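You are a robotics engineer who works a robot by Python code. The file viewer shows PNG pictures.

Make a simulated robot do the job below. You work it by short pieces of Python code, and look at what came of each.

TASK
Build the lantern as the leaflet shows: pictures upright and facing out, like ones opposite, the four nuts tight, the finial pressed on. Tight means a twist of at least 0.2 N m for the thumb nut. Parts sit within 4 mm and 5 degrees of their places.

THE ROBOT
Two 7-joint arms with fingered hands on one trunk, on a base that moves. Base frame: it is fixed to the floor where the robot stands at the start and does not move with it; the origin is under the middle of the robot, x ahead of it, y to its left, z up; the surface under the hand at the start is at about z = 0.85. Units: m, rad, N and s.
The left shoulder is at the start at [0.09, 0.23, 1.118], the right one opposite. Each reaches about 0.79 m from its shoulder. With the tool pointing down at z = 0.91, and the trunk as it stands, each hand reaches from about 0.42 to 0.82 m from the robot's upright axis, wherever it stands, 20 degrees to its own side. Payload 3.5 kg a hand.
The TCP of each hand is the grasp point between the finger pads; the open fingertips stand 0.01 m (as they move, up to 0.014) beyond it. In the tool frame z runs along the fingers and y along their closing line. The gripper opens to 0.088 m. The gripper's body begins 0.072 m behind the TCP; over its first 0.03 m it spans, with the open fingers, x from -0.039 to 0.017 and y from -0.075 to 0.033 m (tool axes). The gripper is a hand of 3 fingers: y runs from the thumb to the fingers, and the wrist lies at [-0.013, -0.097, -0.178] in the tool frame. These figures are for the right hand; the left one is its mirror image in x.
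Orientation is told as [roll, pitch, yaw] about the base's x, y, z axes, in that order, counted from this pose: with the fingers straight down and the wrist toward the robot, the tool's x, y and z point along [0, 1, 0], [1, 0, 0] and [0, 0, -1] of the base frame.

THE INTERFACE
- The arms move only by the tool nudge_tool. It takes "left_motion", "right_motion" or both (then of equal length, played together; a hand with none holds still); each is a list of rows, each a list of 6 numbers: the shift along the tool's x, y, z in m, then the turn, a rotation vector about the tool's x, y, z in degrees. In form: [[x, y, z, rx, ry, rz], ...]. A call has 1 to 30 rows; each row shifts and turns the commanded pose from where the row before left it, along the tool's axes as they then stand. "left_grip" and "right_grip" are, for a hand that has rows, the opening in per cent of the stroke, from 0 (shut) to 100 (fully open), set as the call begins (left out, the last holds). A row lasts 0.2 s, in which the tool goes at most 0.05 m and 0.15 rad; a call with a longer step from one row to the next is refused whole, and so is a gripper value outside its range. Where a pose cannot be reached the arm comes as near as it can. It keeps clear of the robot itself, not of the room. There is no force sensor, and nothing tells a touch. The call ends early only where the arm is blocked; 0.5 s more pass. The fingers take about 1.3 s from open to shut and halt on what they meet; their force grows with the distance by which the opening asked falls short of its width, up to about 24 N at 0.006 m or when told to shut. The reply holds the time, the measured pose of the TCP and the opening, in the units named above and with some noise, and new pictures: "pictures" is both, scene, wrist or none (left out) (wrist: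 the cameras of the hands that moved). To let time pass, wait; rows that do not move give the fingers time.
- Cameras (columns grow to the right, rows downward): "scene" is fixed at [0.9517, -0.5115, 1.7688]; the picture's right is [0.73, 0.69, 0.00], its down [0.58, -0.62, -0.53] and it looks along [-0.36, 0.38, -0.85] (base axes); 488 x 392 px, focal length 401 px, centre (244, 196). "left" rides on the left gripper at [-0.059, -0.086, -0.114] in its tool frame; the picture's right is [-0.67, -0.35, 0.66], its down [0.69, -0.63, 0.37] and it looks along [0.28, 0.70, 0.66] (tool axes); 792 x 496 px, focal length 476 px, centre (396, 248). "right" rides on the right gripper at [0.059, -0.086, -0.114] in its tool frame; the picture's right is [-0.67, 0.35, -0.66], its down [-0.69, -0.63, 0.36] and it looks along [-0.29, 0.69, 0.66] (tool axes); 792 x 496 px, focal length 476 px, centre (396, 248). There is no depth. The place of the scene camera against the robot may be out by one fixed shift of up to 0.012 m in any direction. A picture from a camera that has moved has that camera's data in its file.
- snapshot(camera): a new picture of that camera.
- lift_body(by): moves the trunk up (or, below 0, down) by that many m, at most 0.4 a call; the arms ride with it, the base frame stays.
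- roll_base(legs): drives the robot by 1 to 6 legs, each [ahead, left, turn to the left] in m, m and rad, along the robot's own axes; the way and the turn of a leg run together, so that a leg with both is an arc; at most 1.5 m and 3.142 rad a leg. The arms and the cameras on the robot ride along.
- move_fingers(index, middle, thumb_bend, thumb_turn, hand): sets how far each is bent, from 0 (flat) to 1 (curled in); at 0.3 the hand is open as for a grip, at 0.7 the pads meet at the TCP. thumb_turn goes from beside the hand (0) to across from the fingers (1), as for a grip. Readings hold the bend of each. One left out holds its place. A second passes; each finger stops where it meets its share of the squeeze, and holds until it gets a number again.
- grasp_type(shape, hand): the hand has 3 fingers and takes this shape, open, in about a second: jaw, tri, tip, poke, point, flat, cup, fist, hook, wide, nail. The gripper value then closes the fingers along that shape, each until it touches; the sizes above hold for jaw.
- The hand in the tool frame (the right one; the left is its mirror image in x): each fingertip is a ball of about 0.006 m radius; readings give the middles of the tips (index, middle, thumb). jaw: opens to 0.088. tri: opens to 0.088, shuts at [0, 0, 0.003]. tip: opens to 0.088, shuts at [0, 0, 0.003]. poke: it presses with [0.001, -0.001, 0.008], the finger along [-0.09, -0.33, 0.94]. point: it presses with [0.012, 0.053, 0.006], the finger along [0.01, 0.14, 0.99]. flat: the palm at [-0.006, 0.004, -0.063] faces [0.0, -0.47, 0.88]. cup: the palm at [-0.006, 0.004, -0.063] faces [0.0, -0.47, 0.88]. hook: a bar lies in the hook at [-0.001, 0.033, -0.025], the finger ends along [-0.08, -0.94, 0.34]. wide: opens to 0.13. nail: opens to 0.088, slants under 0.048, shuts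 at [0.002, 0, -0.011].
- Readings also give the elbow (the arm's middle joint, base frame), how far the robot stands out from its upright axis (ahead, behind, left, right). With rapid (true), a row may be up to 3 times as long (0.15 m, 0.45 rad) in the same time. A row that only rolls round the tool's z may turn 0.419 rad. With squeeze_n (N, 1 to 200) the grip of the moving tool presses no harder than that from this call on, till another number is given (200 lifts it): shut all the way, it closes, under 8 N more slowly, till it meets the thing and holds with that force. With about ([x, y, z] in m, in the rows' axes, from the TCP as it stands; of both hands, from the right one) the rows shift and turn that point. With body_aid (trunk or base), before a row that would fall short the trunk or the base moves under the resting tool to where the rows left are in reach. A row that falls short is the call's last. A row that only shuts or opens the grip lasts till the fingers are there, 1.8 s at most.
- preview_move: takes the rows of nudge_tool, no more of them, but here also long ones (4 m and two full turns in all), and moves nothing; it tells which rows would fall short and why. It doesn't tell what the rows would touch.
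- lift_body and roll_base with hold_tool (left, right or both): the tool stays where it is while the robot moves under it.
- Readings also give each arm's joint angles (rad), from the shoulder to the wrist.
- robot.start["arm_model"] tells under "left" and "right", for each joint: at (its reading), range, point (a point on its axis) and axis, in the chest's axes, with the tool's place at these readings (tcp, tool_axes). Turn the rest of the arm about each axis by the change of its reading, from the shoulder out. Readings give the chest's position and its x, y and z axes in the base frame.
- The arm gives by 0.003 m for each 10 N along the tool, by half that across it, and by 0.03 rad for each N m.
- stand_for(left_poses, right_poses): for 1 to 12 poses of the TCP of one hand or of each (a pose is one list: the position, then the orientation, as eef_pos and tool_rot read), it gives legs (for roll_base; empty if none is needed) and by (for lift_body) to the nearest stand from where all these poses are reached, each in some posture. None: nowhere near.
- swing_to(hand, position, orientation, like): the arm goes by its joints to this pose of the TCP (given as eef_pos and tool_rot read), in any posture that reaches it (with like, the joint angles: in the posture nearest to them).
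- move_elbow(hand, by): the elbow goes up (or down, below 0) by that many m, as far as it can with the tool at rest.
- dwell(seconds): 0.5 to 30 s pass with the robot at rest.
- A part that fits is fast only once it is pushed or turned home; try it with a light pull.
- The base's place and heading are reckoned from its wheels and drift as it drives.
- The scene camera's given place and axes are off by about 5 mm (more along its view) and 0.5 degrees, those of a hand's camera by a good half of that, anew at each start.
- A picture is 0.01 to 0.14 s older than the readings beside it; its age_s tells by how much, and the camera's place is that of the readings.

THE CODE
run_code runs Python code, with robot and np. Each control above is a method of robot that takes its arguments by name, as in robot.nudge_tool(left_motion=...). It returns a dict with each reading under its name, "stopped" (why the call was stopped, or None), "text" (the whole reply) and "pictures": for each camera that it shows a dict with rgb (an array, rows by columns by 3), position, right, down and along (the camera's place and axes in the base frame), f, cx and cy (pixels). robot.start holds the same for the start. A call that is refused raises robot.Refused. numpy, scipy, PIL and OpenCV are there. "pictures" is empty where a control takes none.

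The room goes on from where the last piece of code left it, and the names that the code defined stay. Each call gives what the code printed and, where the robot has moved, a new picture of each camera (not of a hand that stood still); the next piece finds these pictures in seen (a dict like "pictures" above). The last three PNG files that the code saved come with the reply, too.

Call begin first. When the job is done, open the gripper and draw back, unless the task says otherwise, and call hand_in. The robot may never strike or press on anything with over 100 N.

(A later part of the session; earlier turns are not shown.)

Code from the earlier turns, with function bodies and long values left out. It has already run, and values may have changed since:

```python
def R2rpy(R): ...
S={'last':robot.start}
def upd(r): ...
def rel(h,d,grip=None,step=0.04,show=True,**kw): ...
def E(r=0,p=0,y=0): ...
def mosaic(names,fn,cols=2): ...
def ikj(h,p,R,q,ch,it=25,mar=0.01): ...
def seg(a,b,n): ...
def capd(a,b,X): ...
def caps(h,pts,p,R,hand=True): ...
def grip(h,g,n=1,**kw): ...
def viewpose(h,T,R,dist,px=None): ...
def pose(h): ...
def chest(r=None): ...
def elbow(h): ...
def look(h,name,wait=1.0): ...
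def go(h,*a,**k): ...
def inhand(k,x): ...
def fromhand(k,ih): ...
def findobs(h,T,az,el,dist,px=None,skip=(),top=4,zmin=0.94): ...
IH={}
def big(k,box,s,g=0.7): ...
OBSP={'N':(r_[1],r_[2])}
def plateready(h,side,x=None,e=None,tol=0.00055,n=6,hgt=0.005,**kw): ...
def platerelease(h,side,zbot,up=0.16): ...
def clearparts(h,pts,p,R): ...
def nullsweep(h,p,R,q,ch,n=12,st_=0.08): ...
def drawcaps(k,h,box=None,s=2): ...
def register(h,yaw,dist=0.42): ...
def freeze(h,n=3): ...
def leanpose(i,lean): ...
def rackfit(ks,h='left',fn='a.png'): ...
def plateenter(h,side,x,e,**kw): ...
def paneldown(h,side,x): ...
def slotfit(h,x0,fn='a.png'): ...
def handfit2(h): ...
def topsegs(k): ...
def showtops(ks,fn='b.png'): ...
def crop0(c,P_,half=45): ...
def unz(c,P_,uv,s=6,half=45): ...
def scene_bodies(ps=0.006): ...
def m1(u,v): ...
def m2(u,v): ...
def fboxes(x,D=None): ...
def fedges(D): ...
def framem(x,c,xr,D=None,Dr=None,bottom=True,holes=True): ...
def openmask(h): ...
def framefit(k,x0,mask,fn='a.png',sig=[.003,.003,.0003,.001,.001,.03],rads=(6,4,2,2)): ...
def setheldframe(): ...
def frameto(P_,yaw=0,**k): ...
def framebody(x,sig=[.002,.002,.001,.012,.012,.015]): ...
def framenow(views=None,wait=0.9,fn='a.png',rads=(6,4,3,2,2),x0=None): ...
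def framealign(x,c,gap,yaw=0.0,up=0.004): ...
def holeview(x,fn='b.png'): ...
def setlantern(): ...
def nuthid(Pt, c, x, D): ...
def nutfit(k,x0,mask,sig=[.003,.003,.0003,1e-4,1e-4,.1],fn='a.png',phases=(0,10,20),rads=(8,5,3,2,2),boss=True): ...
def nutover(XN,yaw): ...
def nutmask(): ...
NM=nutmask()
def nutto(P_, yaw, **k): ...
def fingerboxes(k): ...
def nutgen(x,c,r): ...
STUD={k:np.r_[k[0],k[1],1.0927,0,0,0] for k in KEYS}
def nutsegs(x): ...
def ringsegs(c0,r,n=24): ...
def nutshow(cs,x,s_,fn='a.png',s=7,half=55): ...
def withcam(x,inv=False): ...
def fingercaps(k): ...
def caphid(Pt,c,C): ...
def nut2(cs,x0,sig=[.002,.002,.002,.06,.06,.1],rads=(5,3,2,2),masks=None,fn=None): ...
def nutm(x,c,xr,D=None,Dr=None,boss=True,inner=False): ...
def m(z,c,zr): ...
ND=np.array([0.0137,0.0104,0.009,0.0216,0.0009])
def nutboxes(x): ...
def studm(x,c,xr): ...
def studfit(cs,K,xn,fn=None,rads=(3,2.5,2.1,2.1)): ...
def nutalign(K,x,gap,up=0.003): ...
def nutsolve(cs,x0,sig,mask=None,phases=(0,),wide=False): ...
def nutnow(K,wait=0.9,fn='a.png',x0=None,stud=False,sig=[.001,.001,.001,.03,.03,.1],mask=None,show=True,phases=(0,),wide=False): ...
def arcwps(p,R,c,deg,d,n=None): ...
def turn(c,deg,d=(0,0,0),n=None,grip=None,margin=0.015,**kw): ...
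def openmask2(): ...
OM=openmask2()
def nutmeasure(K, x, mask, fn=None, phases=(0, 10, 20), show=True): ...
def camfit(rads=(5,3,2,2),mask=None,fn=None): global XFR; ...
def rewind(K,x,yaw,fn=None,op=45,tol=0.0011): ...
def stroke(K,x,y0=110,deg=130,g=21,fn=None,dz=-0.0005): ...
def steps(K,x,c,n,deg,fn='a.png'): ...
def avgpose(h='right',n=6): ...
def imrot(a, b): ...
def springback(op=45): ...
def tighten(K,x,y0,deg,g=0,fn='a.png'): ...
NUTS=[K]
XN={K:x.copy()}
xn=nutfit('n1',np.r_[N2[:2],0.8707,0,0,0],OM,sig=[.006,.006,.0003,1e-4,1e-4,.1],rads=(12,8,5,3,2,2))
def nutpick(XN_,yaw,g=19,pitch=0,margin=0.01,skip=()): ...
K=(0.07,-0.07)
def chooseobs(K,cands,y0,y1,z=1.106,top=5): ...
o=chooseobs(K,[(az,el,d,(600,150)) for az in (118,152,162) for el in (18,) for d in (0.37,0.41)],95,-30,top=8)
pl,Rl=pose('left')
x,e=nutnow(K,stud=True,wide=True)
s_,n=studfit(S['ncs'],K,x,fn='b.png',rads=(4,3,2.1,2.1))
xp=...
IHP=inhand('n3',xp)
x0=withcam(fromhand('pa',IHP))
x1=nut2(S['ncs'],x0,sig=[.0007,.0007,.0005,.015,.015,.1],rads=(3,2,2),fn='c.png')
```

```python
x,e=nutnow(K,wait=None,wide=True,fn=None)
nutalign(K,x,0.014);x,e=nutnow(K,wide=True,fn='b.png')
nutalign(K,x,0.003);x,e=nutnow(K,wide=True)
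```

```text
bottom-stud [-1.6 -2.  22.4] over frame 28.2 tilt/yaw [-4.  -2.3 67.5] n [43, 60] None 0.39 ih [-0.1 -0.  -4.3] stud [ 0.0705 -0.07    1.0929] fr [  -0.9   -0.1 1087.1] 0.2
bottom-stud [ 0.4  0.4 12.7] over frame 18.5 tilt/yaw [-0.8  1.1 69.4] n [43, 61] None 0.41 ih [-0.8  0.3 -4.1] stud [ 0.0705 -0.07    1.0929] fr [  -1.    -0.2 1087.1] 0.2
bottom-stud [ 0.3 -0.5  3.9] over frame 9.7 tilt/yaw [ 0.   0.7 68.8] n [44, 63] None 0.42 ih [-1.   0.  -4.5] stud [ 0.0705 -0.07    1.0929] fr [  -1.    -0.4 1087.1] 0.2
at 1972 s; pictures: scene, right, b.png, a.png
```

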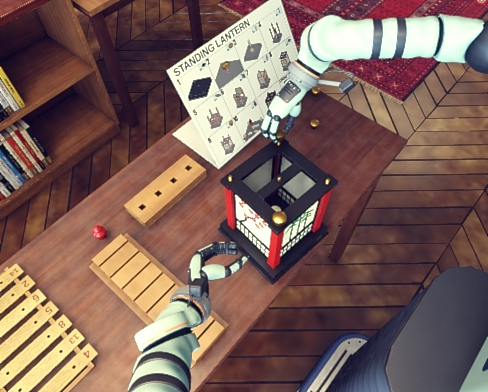

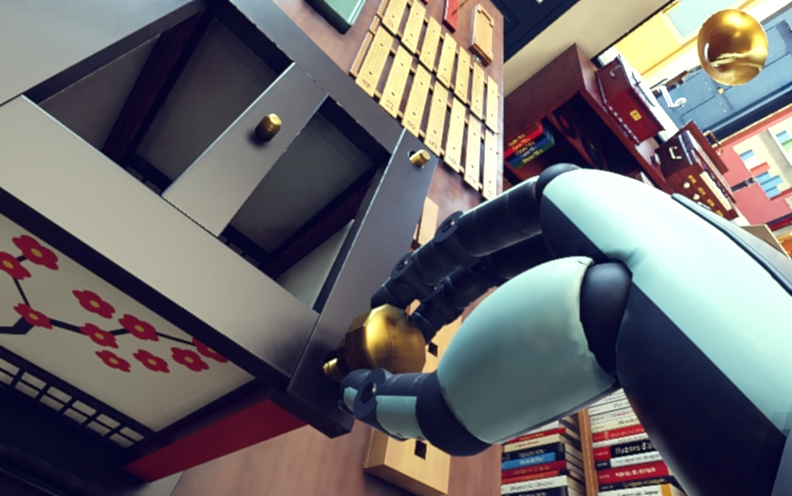

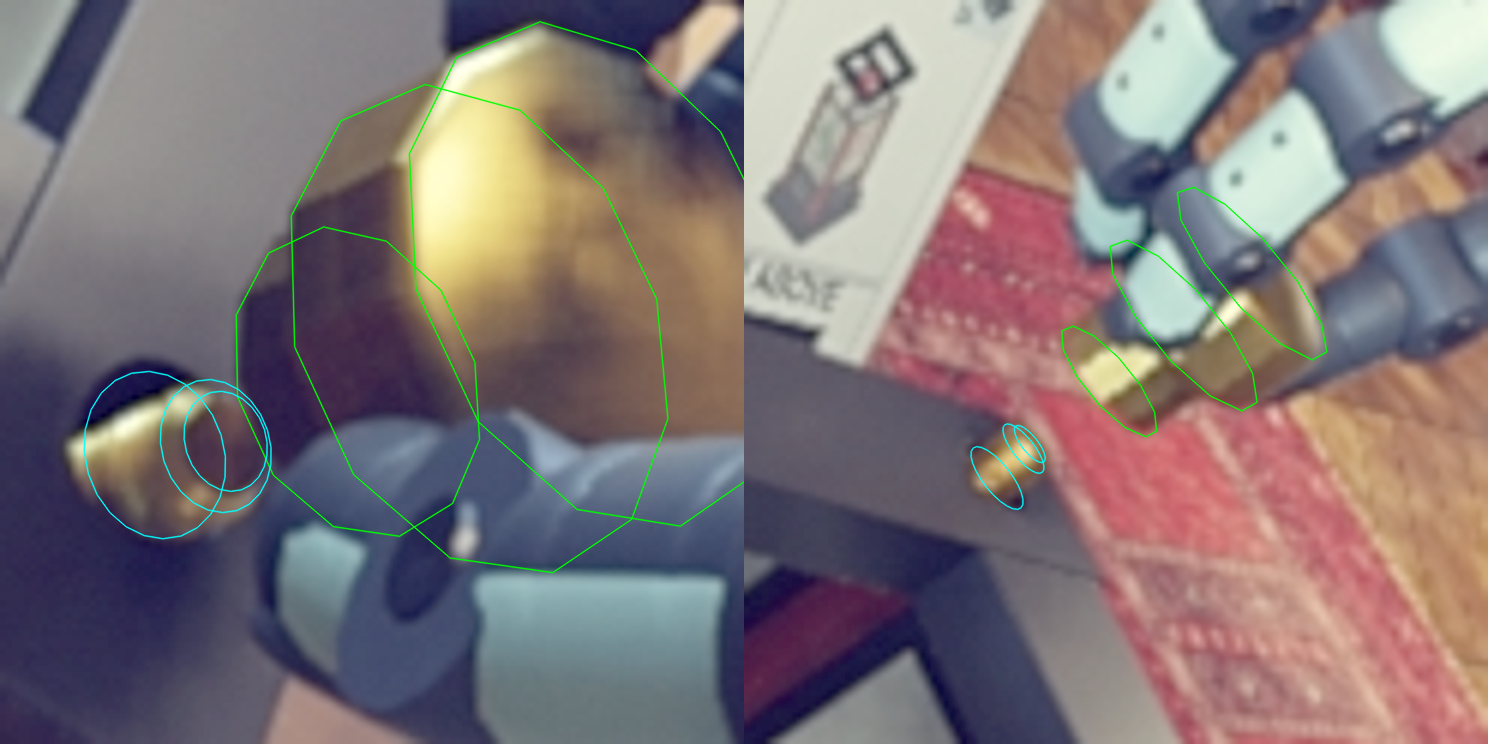

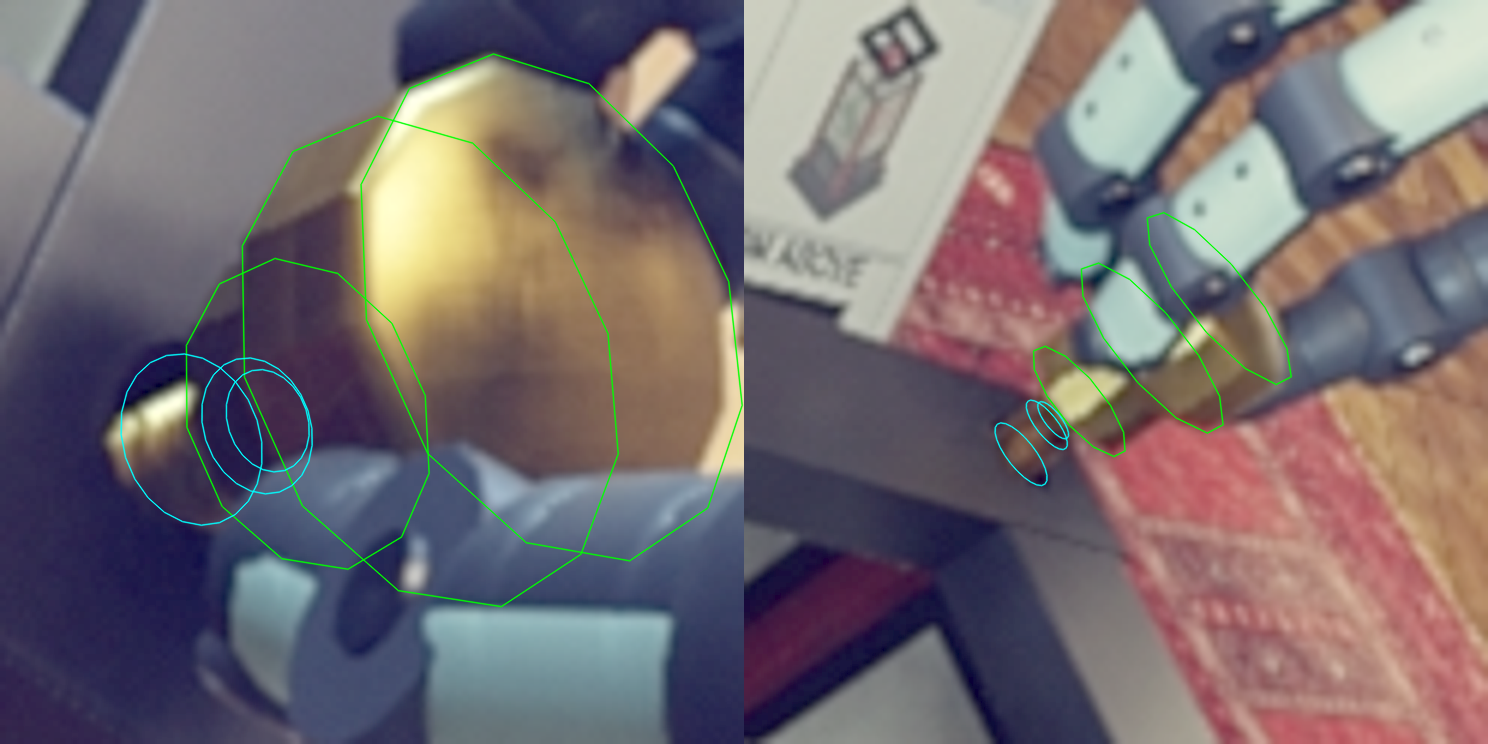

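```python
def nutdown(K,x,e):
    rel('right',[-e[0]*0.7,-e[1]*0.7,-(e[2]-0.0015)],step=0.001,show=False);x,e=nutnow(K,fn='b.png',wide=True)
    for i in range(3):
        if np.linalg.norm(e[:2])<0.0008: break
        rel('right',[-e[0]*0.7,-e[1]*0.7,max(0,0.001-e[2])],step=0.001,show=False);x,e=nutnow(K,fn='b.png',wide=True)
    z0=IH['right'][0][2];rel('right',[-e[0]*0.4,-e[1]*0.4,-e[2]-0.0028],step=0.0008);x,e=nutnow(K,wide=True);print('in-hand z change',(IH['right'][0][2]-z0)*1000)
    return x,e
x,e=nutdown(K,x,e)
```

```text
bottom-stud [-0.2  0.7  1.5] over frame 7.3 tilt/yaw [-0.2  0.8 69.1] n [47, 60] None 0.35 ih [-1.   0.2 -4.4] stud [ 0.0705 -0.07    1.0929] fr [  -1.    -0.3 1087.1] 0.3
right t 1974.9 p [ 0.0702 -0.0705  1.1101] rpy [ 1.2 -4.1 84.9] w 0.0193 q [ 1.41  0.83 -1.33  1.18  2.5  -1.15 -0.62] stop None
   moved mm [ 1.4 -1.1 -1.3]
bottom-stud [ 0.   0.2 -1.4] over frame 4.4 tilt/yaw [-0.4  0.4 69.7] n [45, 62] None 0.32 ih [-0.8  0.4 -4.6] stud [ 0.0705 -0.07    1.0929] fr [  -1.1   -0.7 1087.1] 0.1
in-hand z change -0.24071876150906674
at 1976 s; pictures: scene, right, b.png, a.png
```

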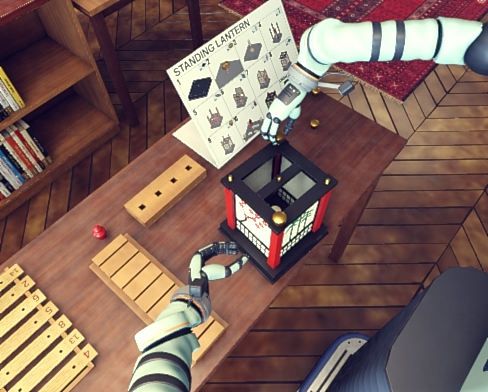

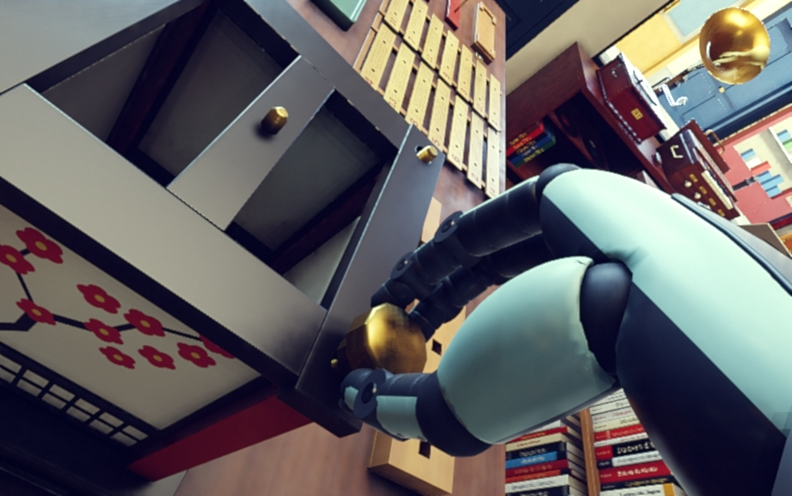

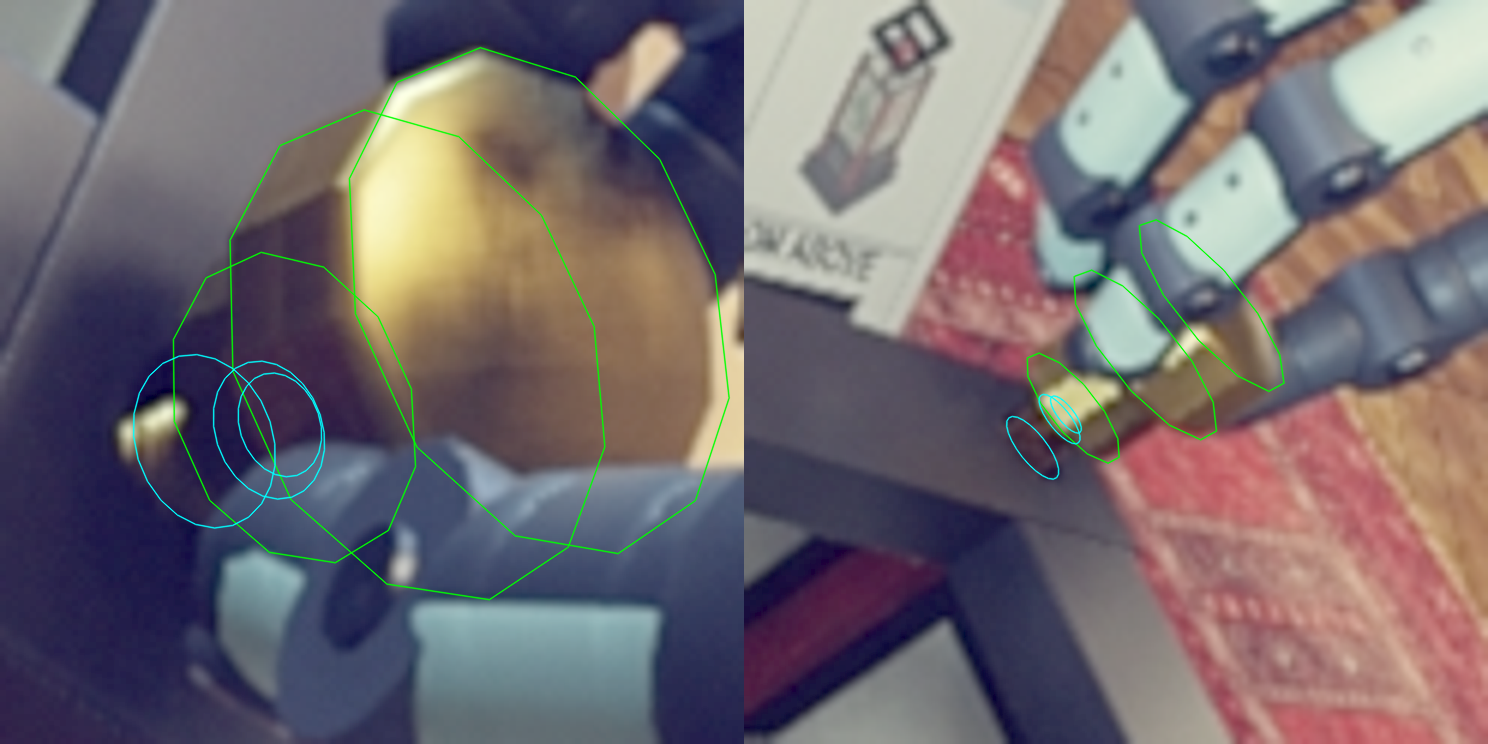

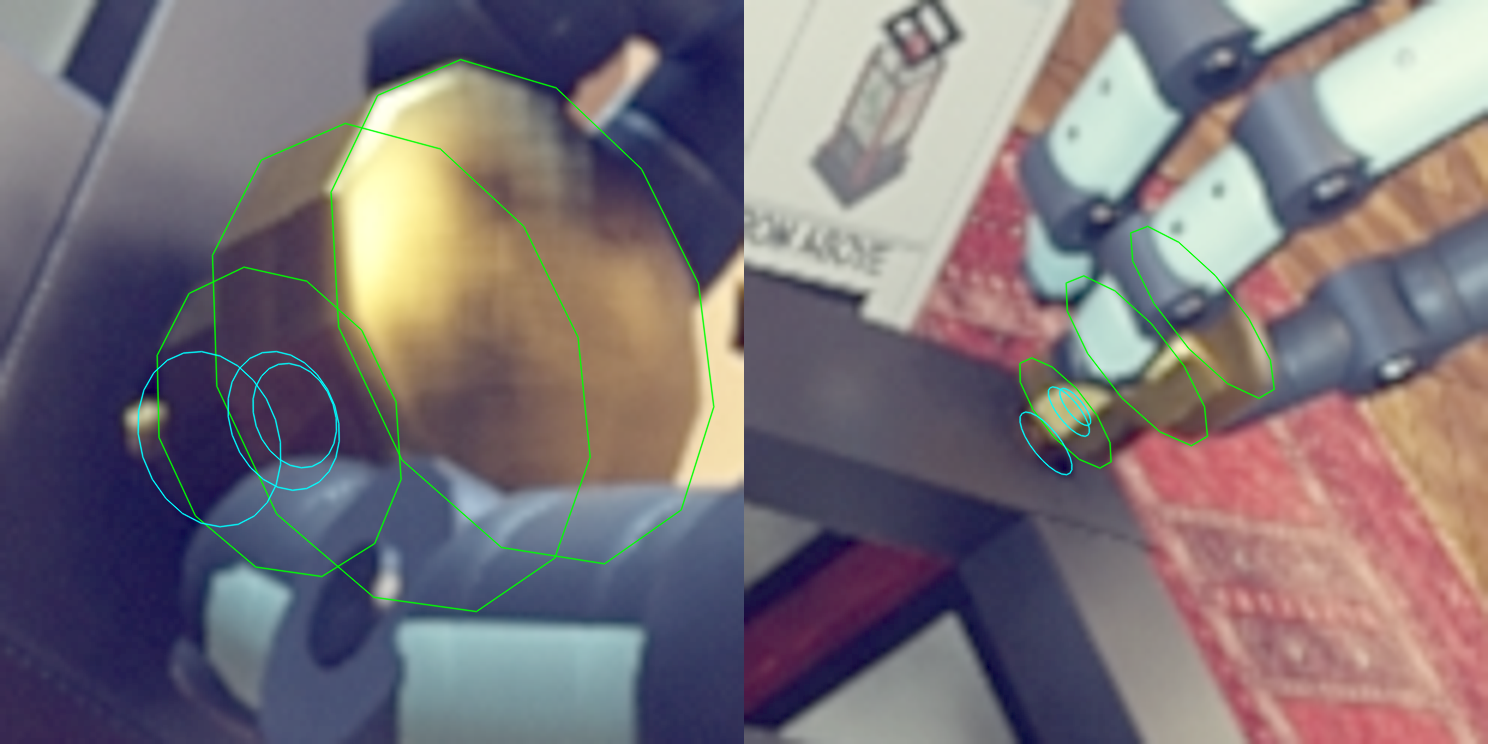

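```python
turn(withcam(x,True)[:3],-110,[0,0,-0.0006]);grip('right',30,n=2);grip('right',45,n=2)
x,e=nutmeasure(K,x,OM,fn='b.png')
assert np.linalg.norm(x[3:5])<0.05 and np.linalg.norm(e[:2])<0.003
NT=np.array([-0.002,0.0006,-0.0025])
for i in range(4):
    x,slip,gap=stroke(K,x,y0=100,deg=130,fn='a.png')
    if gap<0.0004: break
print(elbow('right'))
```

```text
turned; pos err [ 0.1  2.  -0.5] rot err [-0.05  0.02 -0.14] yaw -25.2 (0.101, 'cuff', 'lantern') w 0.0197
right t 1982.6 p [ 0.0709 -0.0695  1.108 ] rpy [  1.1  -4.2 -25.2] w 0.026 q [ 1.91  0.64 -1.98  1.57  1.64 -1.4   2.41] stop None
right t 1983.5 p [ 0.071  -0.0696  1.108 ] rpy [  1.1  -4.2 -25.2] w 0.0391 q [ 1.91  0.64 -1.98  1.57  1.64 -1.4   2.41] stop None
bottom-stud [-0.6 -0.3 -1.1] over frame 4.7 tilt/yaw [-0.4 -0.2 80.1] n [70, 86] None 0.38 ih [-1.2 -0.  -4.6] stud [ 0.0705 -0.07    1.0929] fr [  -1.2   -0.8 1087.1] -0.0
  centred [-0.   0.6  0.5] tries 2
  turned; pos err [ 0.3  1.6 -0.9] rot err [-0.14  0.21 -0.13] yaw -30.1 (0.106, 'wrist', 'lantern') w 0.0205
bottom-stud [-1.7  1.7 -1.3] over frame 4.6 tilt/yaw [-0.8 -0.5 43.4] n [65, 72] None 0.29 ih [-2.4 -0.5 -1.5] stud [ 0.0705 -0.07    1.0929] fr [  -1.    -0.2 1087.1] 0.2
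== stroke: slip mod 30 3.3  dz -0.19  gap 4.55 cam [-1.3  0.3  0.5 -0.1  0.9  1.4  0.2 -0.6 -0.8 -0.9  2.  -1.3]
  centred [-0.5  0.9  0.4] tries 2
  turned; pos err [ 0.7 -0.  -1.3] rot err [ 0.2   0.35 -0.13] yaw -30.1 (0.105, 'wrist', 'lantern') w 0.02
bottom-stud [-2.3 -0.7 -2.1] over frame 3.7 tilt/yaw [-0.3 -1.1  7.9] n [61, 65] None 0.34 ih [-4.8  0.3 -1.3] stud [ 0.0705 -0.07    1.0929] fr [  -1.3   -0.8 1087.1] -0.2
== stroke: slip mod 30 4.5  dz -0.81  gap 3.74 cam [-1.4  0.6  0.6  0.3  1.   0.5  0.1 -0.4 -0.9 -0.6  3.1 -0. ]
  centred [-0.5  0.9 -0.2] tries 2
  turned; pos err [2.5 0.7 0.4] rot err [ 0.01  0.13 -0.24] yaw -30.0 (0.102, 'wrist', 'lantern') w 0.0199
bottom-stud [-0.3 -0.9 -2.8] over frame 3.1 tilt/yaw [-0.3 -0.3 34.8] n [72, 70] None 0.32 ih [-4.7  3.3 -1.1] stud [ 0.0705 -0.07    1.0929] fr [  -1.2   -0.7 1087.1] -0.2
== stroke: slip mod 30 6.9  dz -0.69  gap 3.05 cam [-1.3  0.   0.8 -0.3  0.5  1.2  0.1 -0.5 -1.  -1.1  2.9 -0.5]
  centred [ 0.6  0.5 -0.1] tries 2
  turned; pos err [ 3.1 -0.3  1.9] rot err [-0.08 -0.02  0.04] yaw -30.1 (0.102, 'wrist', 'lantern') w 0.0214
bottom-stud [-0.6 -0.7 -2.5] over frame 3.3 tilt/yaw [-0.1 -0.4 31.5] n [68, 75] None 0.39 ih [-2.6 -0.7 -1.4] stud [ 0.0705 -0.07    1.0929] fr [  -0.7   -0.3 1087.1] 0.2
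== stroke: slip mod 30 6.7  dz 0.29  gap 3.34 cam [-1.1 -0.  -0.1  0.2 -0.1  1.5  0.1 -0.3 -1.  -1.1  2.8 -1. ]
[-0.1518 -0.2583  1.4065]
at 2049 s; pictures: scene, right, b.png, a.png
```

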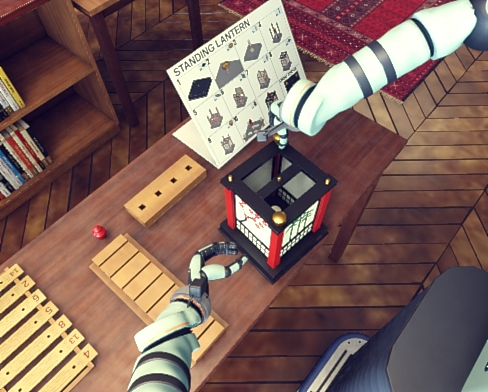

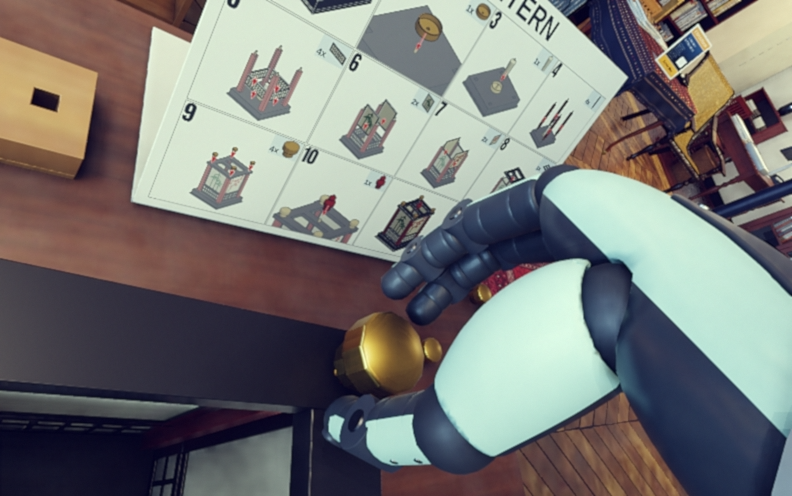

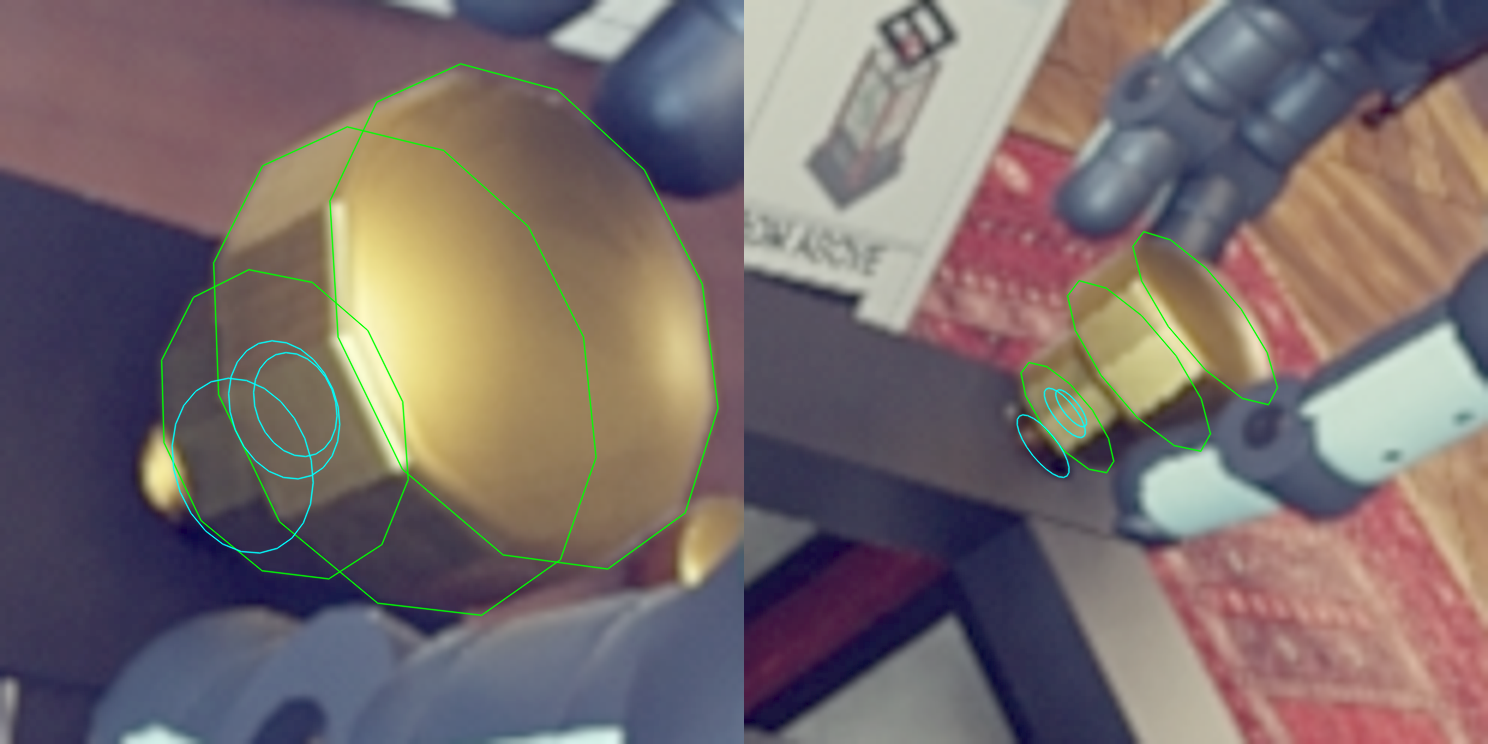

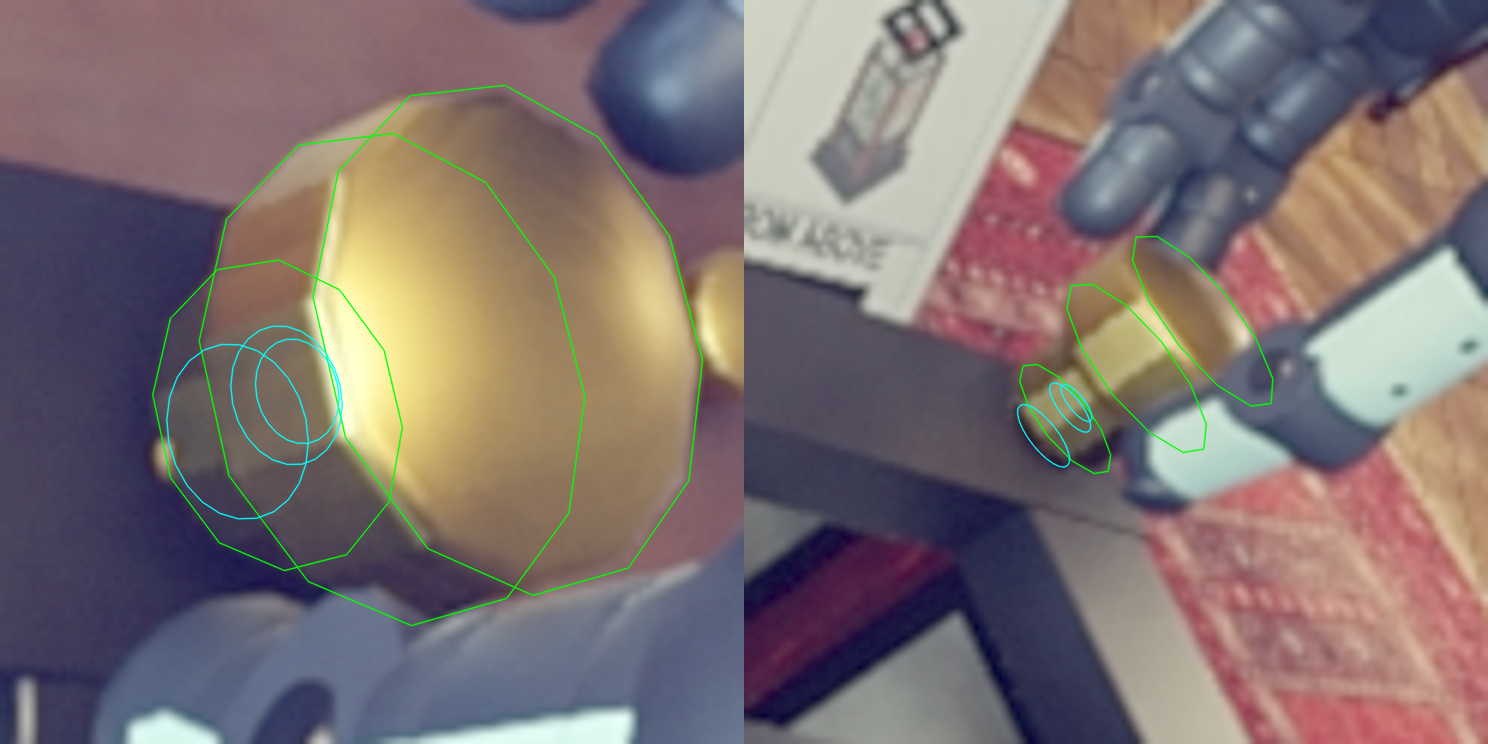

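```python
for i in range(6):
    x,slip,gap=stroke(K,x,y0=100,deg=130,fn='a.png')
    if gap<0.0002: break
print(elbow('right'))
```

```text
centred [ 0.2 -0.1  0.1] tries 3
  turned; pos err [ 2.7 -1.9  0. ] rot err [ 0.07 -0.11  0.16] yaw -29.7 (0.103, 'wrist', 'lantern') w 0.0218
bottom-stud [-0.7 -0.5 -2.8] over frame 3.1 tilt/yaw [ 0.1 -0.5 27.6] n [66, 71] None 0.3 ih [-3.1 -0.9 -1.9] stud [ 0.0705 -0.07    1.0929] fr [  -1.3   -0.7 1087.1] -0.2
== stroke: slip mod 30 6.1  dz -0.29  gap 3.05 cam [-0.9  0.4  0.7  0.1  0.1  1.2  0.1 -0.5 -1.1 -0.8  3.  -0.8]
  centred [ 0.4  0.1 -0.1] tries 2
  turned; pos err [0.3 2.2 1. ] rot err [0.24 0.06 0.16] yaw -30.2 (0.102, 'wrist', 'lantern') w 0.0206
bottom-stud [-2.   1.6 -3.4] over frame 2.4 tilt/yaw [-0.7 -0.9 18.1] n [69, 80] None 0.4 ih [-2.3 -0.6 -1.6] stud [ 0.0705 -0.07    1.0929] fr [  -0.8   -0.3 1087.1] 0.2
== stroke: slip mod 30 0.5  dz -0.60  gap 2.44 cam [-1.4  0.3  0.1  0.   1.2  0.8  0.1 -0.6 -1.1 -0.6  3.  -0.8]
  centred [ 0.2  0.1 -0.5] tries 2
  turned; pos err [-1.8  0.3  1. ] rot err [-0.43  0.05  0.27] yaw -30.2 (0.102, 'wrist', 'lantern') w 0.0207
bottom-stud [-0.7 -0.3 -4. ] over frame 1.8 tilt/yaw [-0.4 -0.3 11.3] n [80, 77] None 0.3 ih [-2.6  2.9 -2.1] stud [ 0.0705 -0.07    1.0929] fr [  -1.1   -0.9 1087.1] -0.1
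== stroke: slip mod 30 3.2  dz -0.66  gap 1.78 cam [-0.5  0.8  0.4  0.1  0.4  1.3 -0.  -0.8 -1.  -0.1  2.6 -1.3]
  centred [-0.2 -0.2 -0.3] tries 1
  turned; pos err [0.2 2.  1.3] rot err [-0.39 -0.1   0.1 ] yaw -30.1 (0.1, 'wrist', 'lantern') w 0.0192
bottom-stud [-0.5 -0.9 -4.6] over frame 1.2 tilt/yaw [-0.2 -0.5  7.2] n [65, 69] None 0.3 ih [-4.1  0.7 -1.7] stud [ 0.0705 -0.07    1.0929] fr [  -0.9   -0.4 1087.1] 0.1
== stroke: slip mod 30 5.8  dz -0.61  gap 1.17 cam [-0.9  0.2  0.2 -0.2  0.5  1.4 -0.1 -0.6 -1.1 -0.5  2.6 -1.3]
  centred [ 0.1  0.4 -0.6] tries 2
  turned; pos err [0.9 0.3 2.1] rot err [0.17 0.3  0.1 ] yaw -29.8 (0.1, 'wrist', 'lantern') w 0.02
bottom-stud [-0.4 -0.7 -4.8] over frame 1.0 tilt/yaw [-0.5 -0.5 33. ] n [76, 76] None 0.24 ih [-2.7  1.2 -0.9] stud [ 0.0705 -0.07    1.0929] fr [  -1.    -0.3 1087.1] 0.1
== stroke: slip mod 30 5.8  dz -0.16  gap 1.01 cam [-1.2 -0.2 -0.  -0.2  0.3  1.3 -0.  -0.3 -1.  -0.7  3.2 -1.1]
  centred [ 0.6 -0.4  0.2] tries 2
  turned; pos err [-0.6  1.3  0.5] rot err [-0.24 -0.06  0.38] yaw -30.2 (0.101, 'wrist', 'lantern') w 0.0226
bottom-stud [-0.7  0.1 -5.3] over frame 0.5 tilt/yaw [-0.3 -0.  29.4] n [80, 81] None 0.3 ih [-1.7  0.4 -1.7] stud [ 0.0705 -0.07    1.0929] fr [  -1.1   -0.6 1087.1] 0.0
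== stroke: slip mod 30 6.4  dz -0.47  gap 0.55 cam [-1.   0.4  0.5 -0.1  0.8  1.1 -0.2 -0.6 -1.  -0.   2.5 -1.5]
[-0.1522 -0.2612  1.4043]
at 2145 s; pictures: scene, a.png
```

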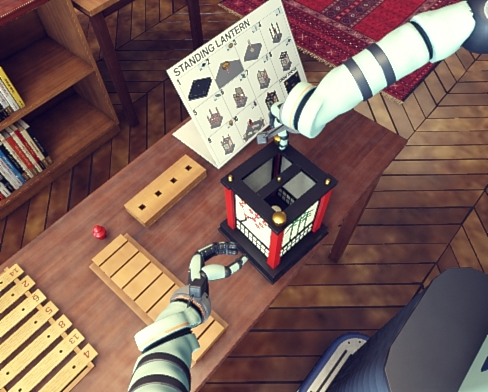

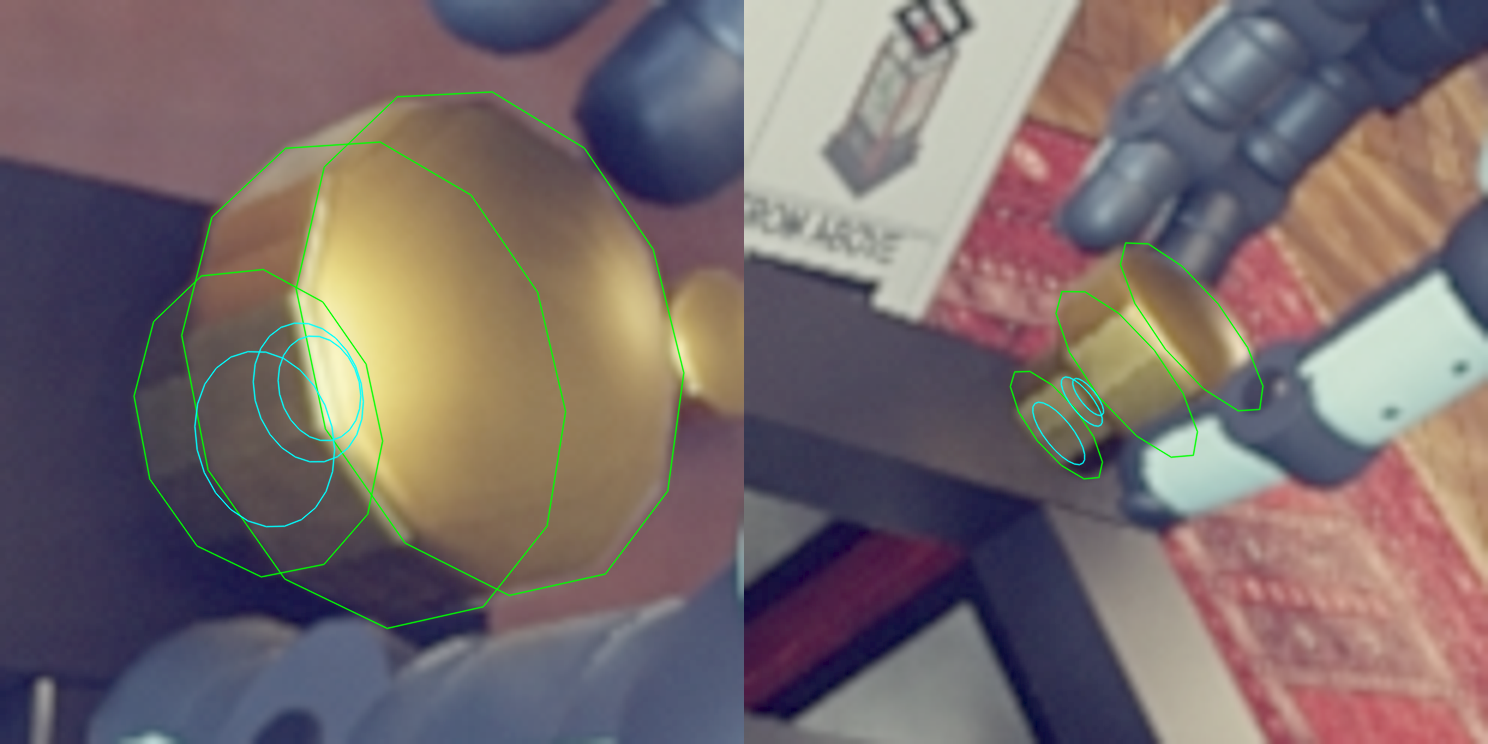

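```python
def seat(K,x,y0=100,n=6,g=21):
    c=rewind(K,x,y0);upd(robot.nudge_tool(right_motion=[[0]*6]*2,right_grip=g));xw=x.copy()
    x,e=nutmeasure(K,x,NM,phases=(0,),show=False);hit=False;tot=0
    for i in range(n):
        ph0=np.degrees(x[5]);turn(c[:3],-20,[0,0,0])
        x0=xw.copy();x0[5]=np.radians((ph0-20)%30);x,e=nutmeasure(K,x0,NM,show=False)
        lag=(np.degrees(x[5])-ph0+20+6)%30-6;tot+=20-lag;print('   lag %.1f ph %.1f'%(lag,np.degrees(x[5])%30),'ih',(IH['right'][0]*1000).round(1))
        if lag>11: hit=True;break
    upd(robot.nudge_tool(right_motion=[[0]*6]*2,right_grip=45));x0=xw.copy();x0[5]=x[5];x,e=nutmeasure(K,x0,OM,phases=(0,10,20),fn='a.png')
    print('== turned',round(tot),'seated' if hit else 'still free');return x,hit
x,hit=seat(K,x)
if not hit: x,hit=seat(K,x)
```

```text
centred [ 0.6  0.8 -0.4] tries 2
  turned; pos err [ 1.1 -0.  -1.5] rot err [ 0.04 -0.12  0.23] yaw 79.9 (0.107, 'cuff', 'lantern') w 0.0196
   lag 3.2 ph 11.4 ih [-2.3 -1.2 -3.2]
  turned; pos err [ 0.2 -0.4  0.2] rot err [-0.21 -0.01 -0.05] yaw 59.8 (0.105, 'cuff', 'lantern') w 0.0199
   lag 0.3 ph 21.6 ih [-2.6 -0.4 -2.7]
  turned; pos err [ 0.9 -0.7  2.9] rot err [ 0.28 -0.07 -0.23] yaw 39.6 (0.105, 'cuff', 'lantern') w 0.0197
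   lag 11.9 ph 13.5 ih [-3.4 -0.8 -2.2]
bottom-stud [ 0.6 -2.7 -6.4] over frame -0.6 tilt/yaw [  0.5  -0.2 -46.4] n [65, 97] None 0.5 ih [-2.3  1.3 -1.7] stud [ 0.0705 -0.07    1.0929] fr [  -1.3   -1.1 1087.1] 0.2
== turned 45 seated
at 2163 s; pictures: scene, right, a.png
```

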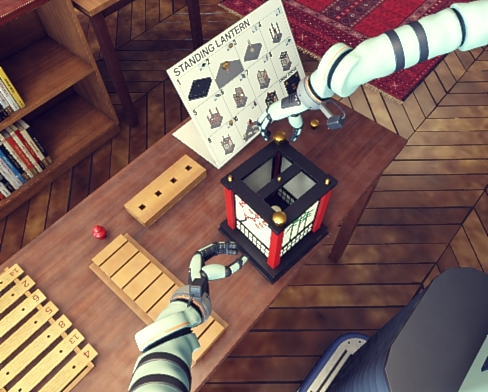

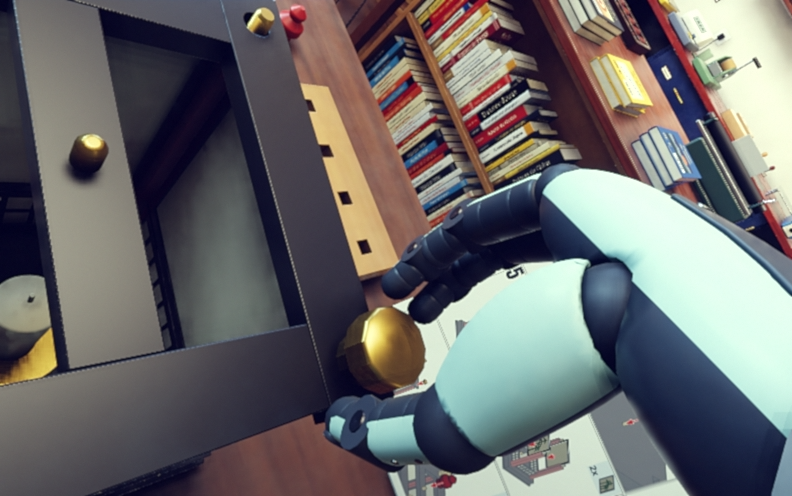

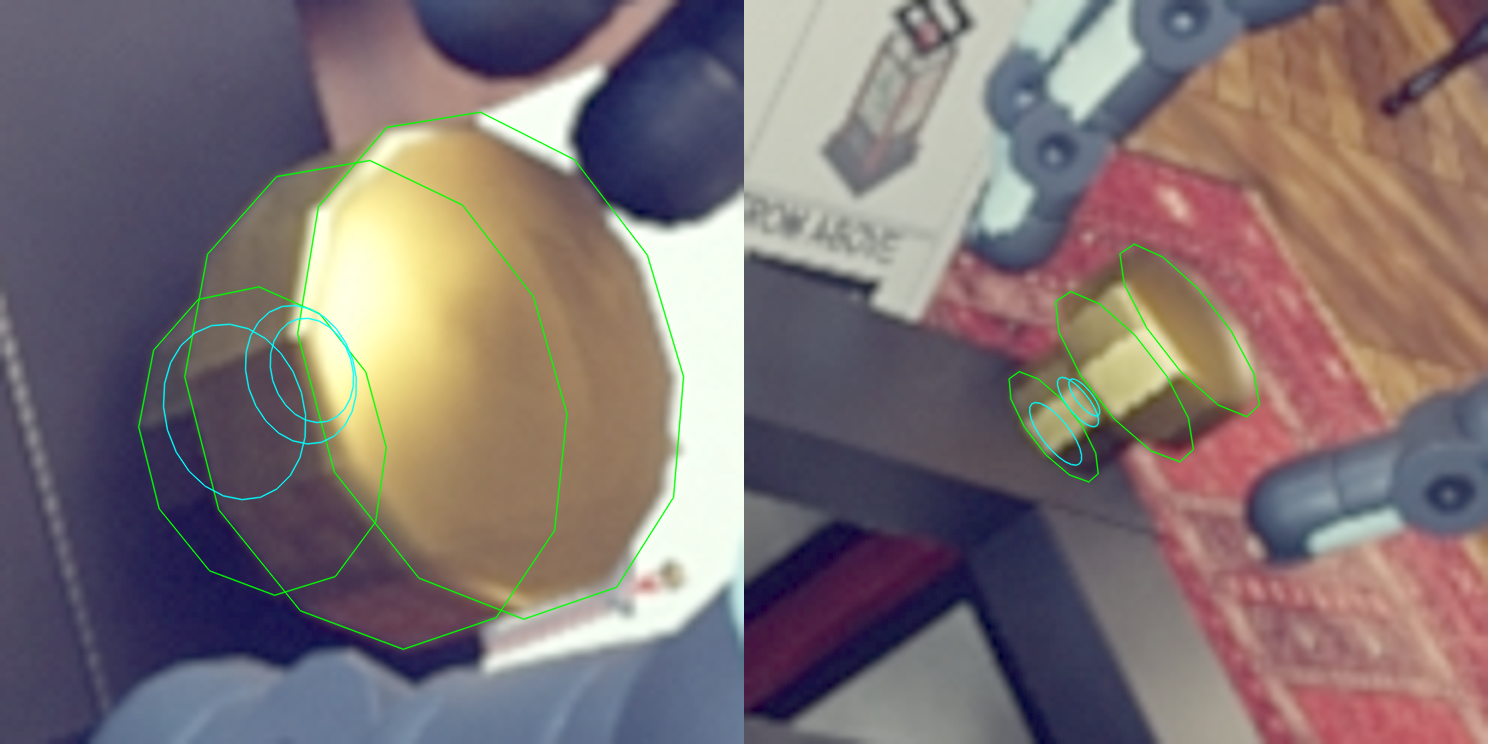

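```python
XN[K]=x.copy();NUTS.append(K);setlantern()
rel('right',[0,0,0.05],step=0.01,show=False)
pl,Rl=OBSP[(-0.07,0.07)];go('left',[-0.12,0.22,1.13],Rl,show=False);go('left',pl,Rl);print(elbow('left'))
go('right',[0.08,-0.33,1.12],E(0,0,15),show=False)
r=upd(robot.lift_body(by=-0.08,hold_tool='both'));print(r['stopped'],chest()[0],elbow('right'),elbow('left'))
N3=np.array([0.1689,-0.3406,0.8705]);R=E(0,0,15);p=viewpose('right',N3,R,0.24,(300,300));go('right',p,R);look('right','n1')
xn=nutfit('n1',np.r_[N3,0,0,0],OM,sig=[.006,.006,.0003,1e-4,1e-4,.1],rads=(12,8,5,3,2,2))
```

```text
left t 2168.4 p [-0.121   0.1966  1.0922] rpy [-34.7 -27.7  -6. ] w 0.0203 q [ 0.31  1.33 -0.65  2.28  0.42 -0.32  1.51] stop None
   err mm [ 1.5  1.2 -0.3] deg [-0.4  0.2 -0.1] clear (0.16, 'palm', 'lantern')
[-0.4757  0.5062  1.2205]
None [-0.5112 -0.0243  1.2167] [-0.2712 -0.4961  1.3252] [-0.4655  0.5207  1.2104]
right t 2175.9 p [ 0.1282 -0.3577  0.9483] rpy [ 0.1  0.2 15. ] w 0.0391 q [ 1.34  1.31 -1.63  1.35  1.77 -0.58  0.39] stop None
   err mm [ 0.5  0.3 -2.8] deg [-0.   0.2 -0. ] clear (0.154, 'palm', 'table')
fit [ 0.1701 -0.3392  0.87   -0.     -0.      0.3937] sd [ 0.18  0.05  0.26  0.1   0.1  14.75] n [78] med res 0.25
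at 2177 s; pictures: scene, right, left, a.png
```

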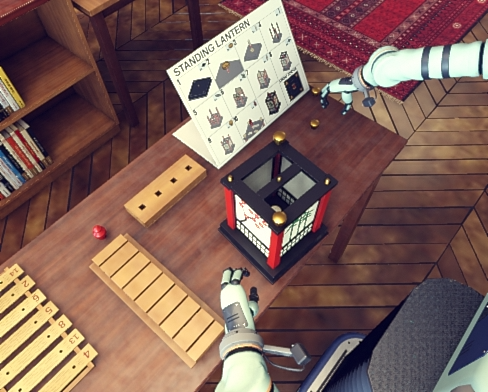

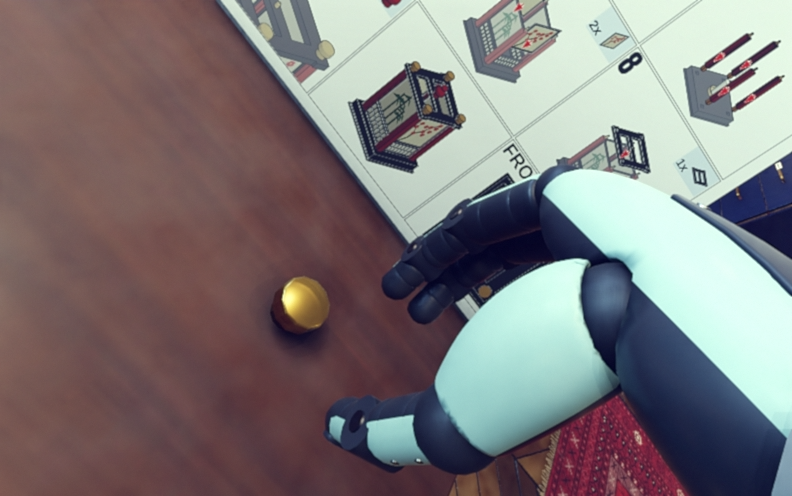

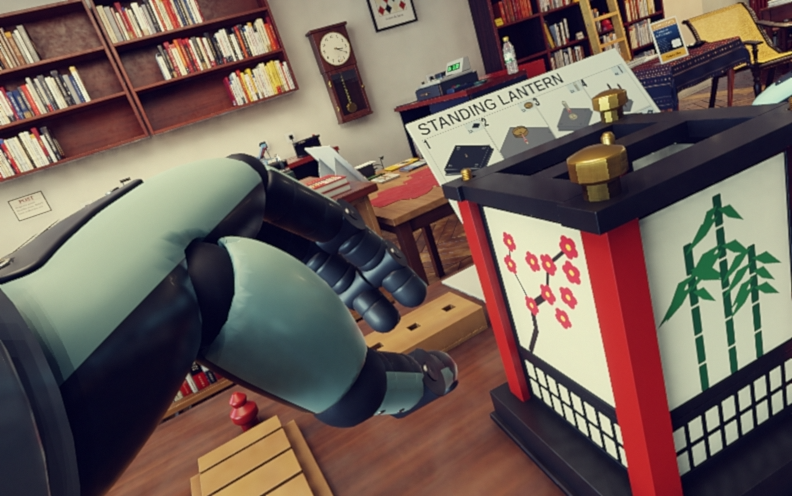

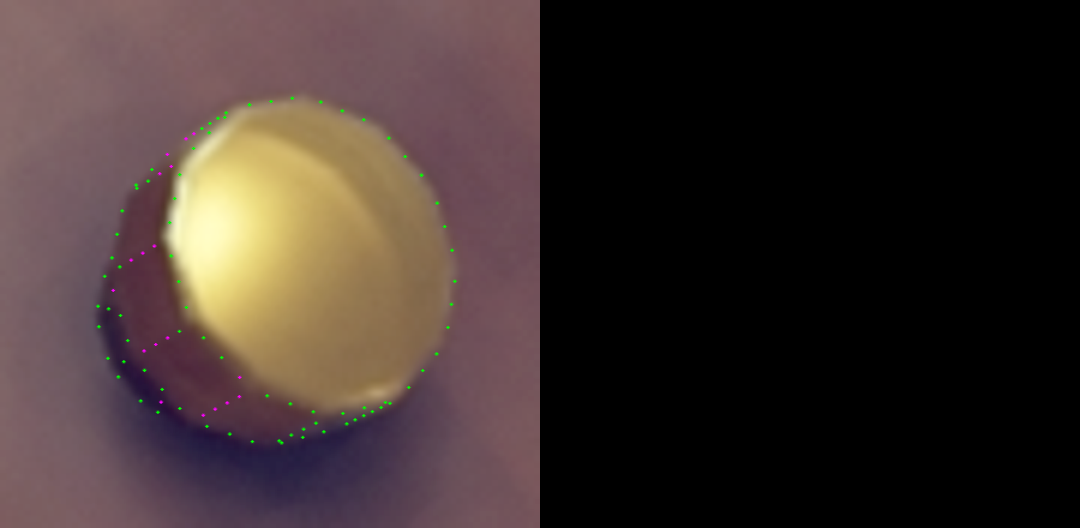

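```python
x=nutpick(xn,15)
p,R=pose('right');go('right',[p[0]-0.02,p[1]+0.03,1.17],R,step=0.025,show=False)
r=upd(robot.lift_body(by=0.08,hold_tool='both'));print(r['stopped'],chest()[0],elbow('right'))
K=(0.07,0.07);STUD[K]=np.r_[0.0695,0.0695,1.093,0,0,0]
nutto([0.05,-0.05,1.17],50,step=0.03)
nutto([K[0],K[1],1.0935+ND[3]+0.02],80,step=0.02,margin=0.005)
x,e=nutnow(K,stud=True,wide=True);s_,n=studfit(S['ncs'],K,x,fn='b.png',rads=(4,3,2.1,2.1));print(s_,n)
```

```text
fit [ 0.1707 -0.3407  0.8702 -0.     -0.      0.9071] sd [ 0.16  0.07  0.23  0.1   0.1  11.14] n [60] med res 0.15
  offset [-0.7  1.4 30.9]
fit [ 0.1707 -0.3395  0.8705 -0.     -0.      0.9049] sd [0.16 0.08 0.21 0.1  0.1  9.28] n [65] med res 0.15
  off [0.8 0.3 0.1]
right t 2183.9 p [ 0.17   -0.3386  0.8672] rpy [-0.  -0.1 15.1] w 0.0193 q [ 1.21  1.03 -1.58  0.98  1.9  -0.5   0.15] stop None
fit [ 0.1706 -0.3422  0.8998 -0.0055 -0.0046  0.9578] sd [ 0.29  0.09  0.29  6.99  9.13 12.18] n [42] med res 0.22
[-0.0013  0.0008 -0.0027] [-0.3164 -0.2618 54.8753] [[0.006, 0.0151, 0.0038], [-0.0102, 0.0153, 0.0025], [0.0005, -0.0171, 0.0017]] 0.0197
None [-0.5258 -0.0253  1.2953] [-0.2124 -0.4404  1.3836]
right t 2195.6 p [ 0.0494 -0.0519  1.1678] rpy [ 0.2  0.2 49.7] w 0.0198 q [ 1.69  0.97 -1.56  1.6   1.91 -0.9   0.5 ] stop None
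   err mm [ 0.9 -2.1  0.5] deg [-0.3  0.  -0.3] clear (0.042, 'held', 'lantern')
right t 2198.8 p [0.0687 0.0721 1.1324] rpy [ 0.2  0.1 80. ] w 0.0197 q [ 1.55  0.46 -1.3   0.94  2.26 -1.17 -0.28] stop None
   err mm [ 0.1  2.7 -0. ] deg [-0.1 -0.1  0. ] clear (0.017, 'held', 'lantern')
bottom-stud [ 0.1  0.9 19.4] over frame 26.5 tilt/yaw [ -2.7   0.5 120. ] n [51, 90] [22, 15] 0.37 ih [-1.8  0.9 -3.4] stud [0.0691 0.0703 1.0942] fr [  -1.9    0.6 1087.1] -0.0
[0.069  0.0703 1.0943] [22, 15]
at 2200 s; pictures: scene, right, a.png, b.png
```

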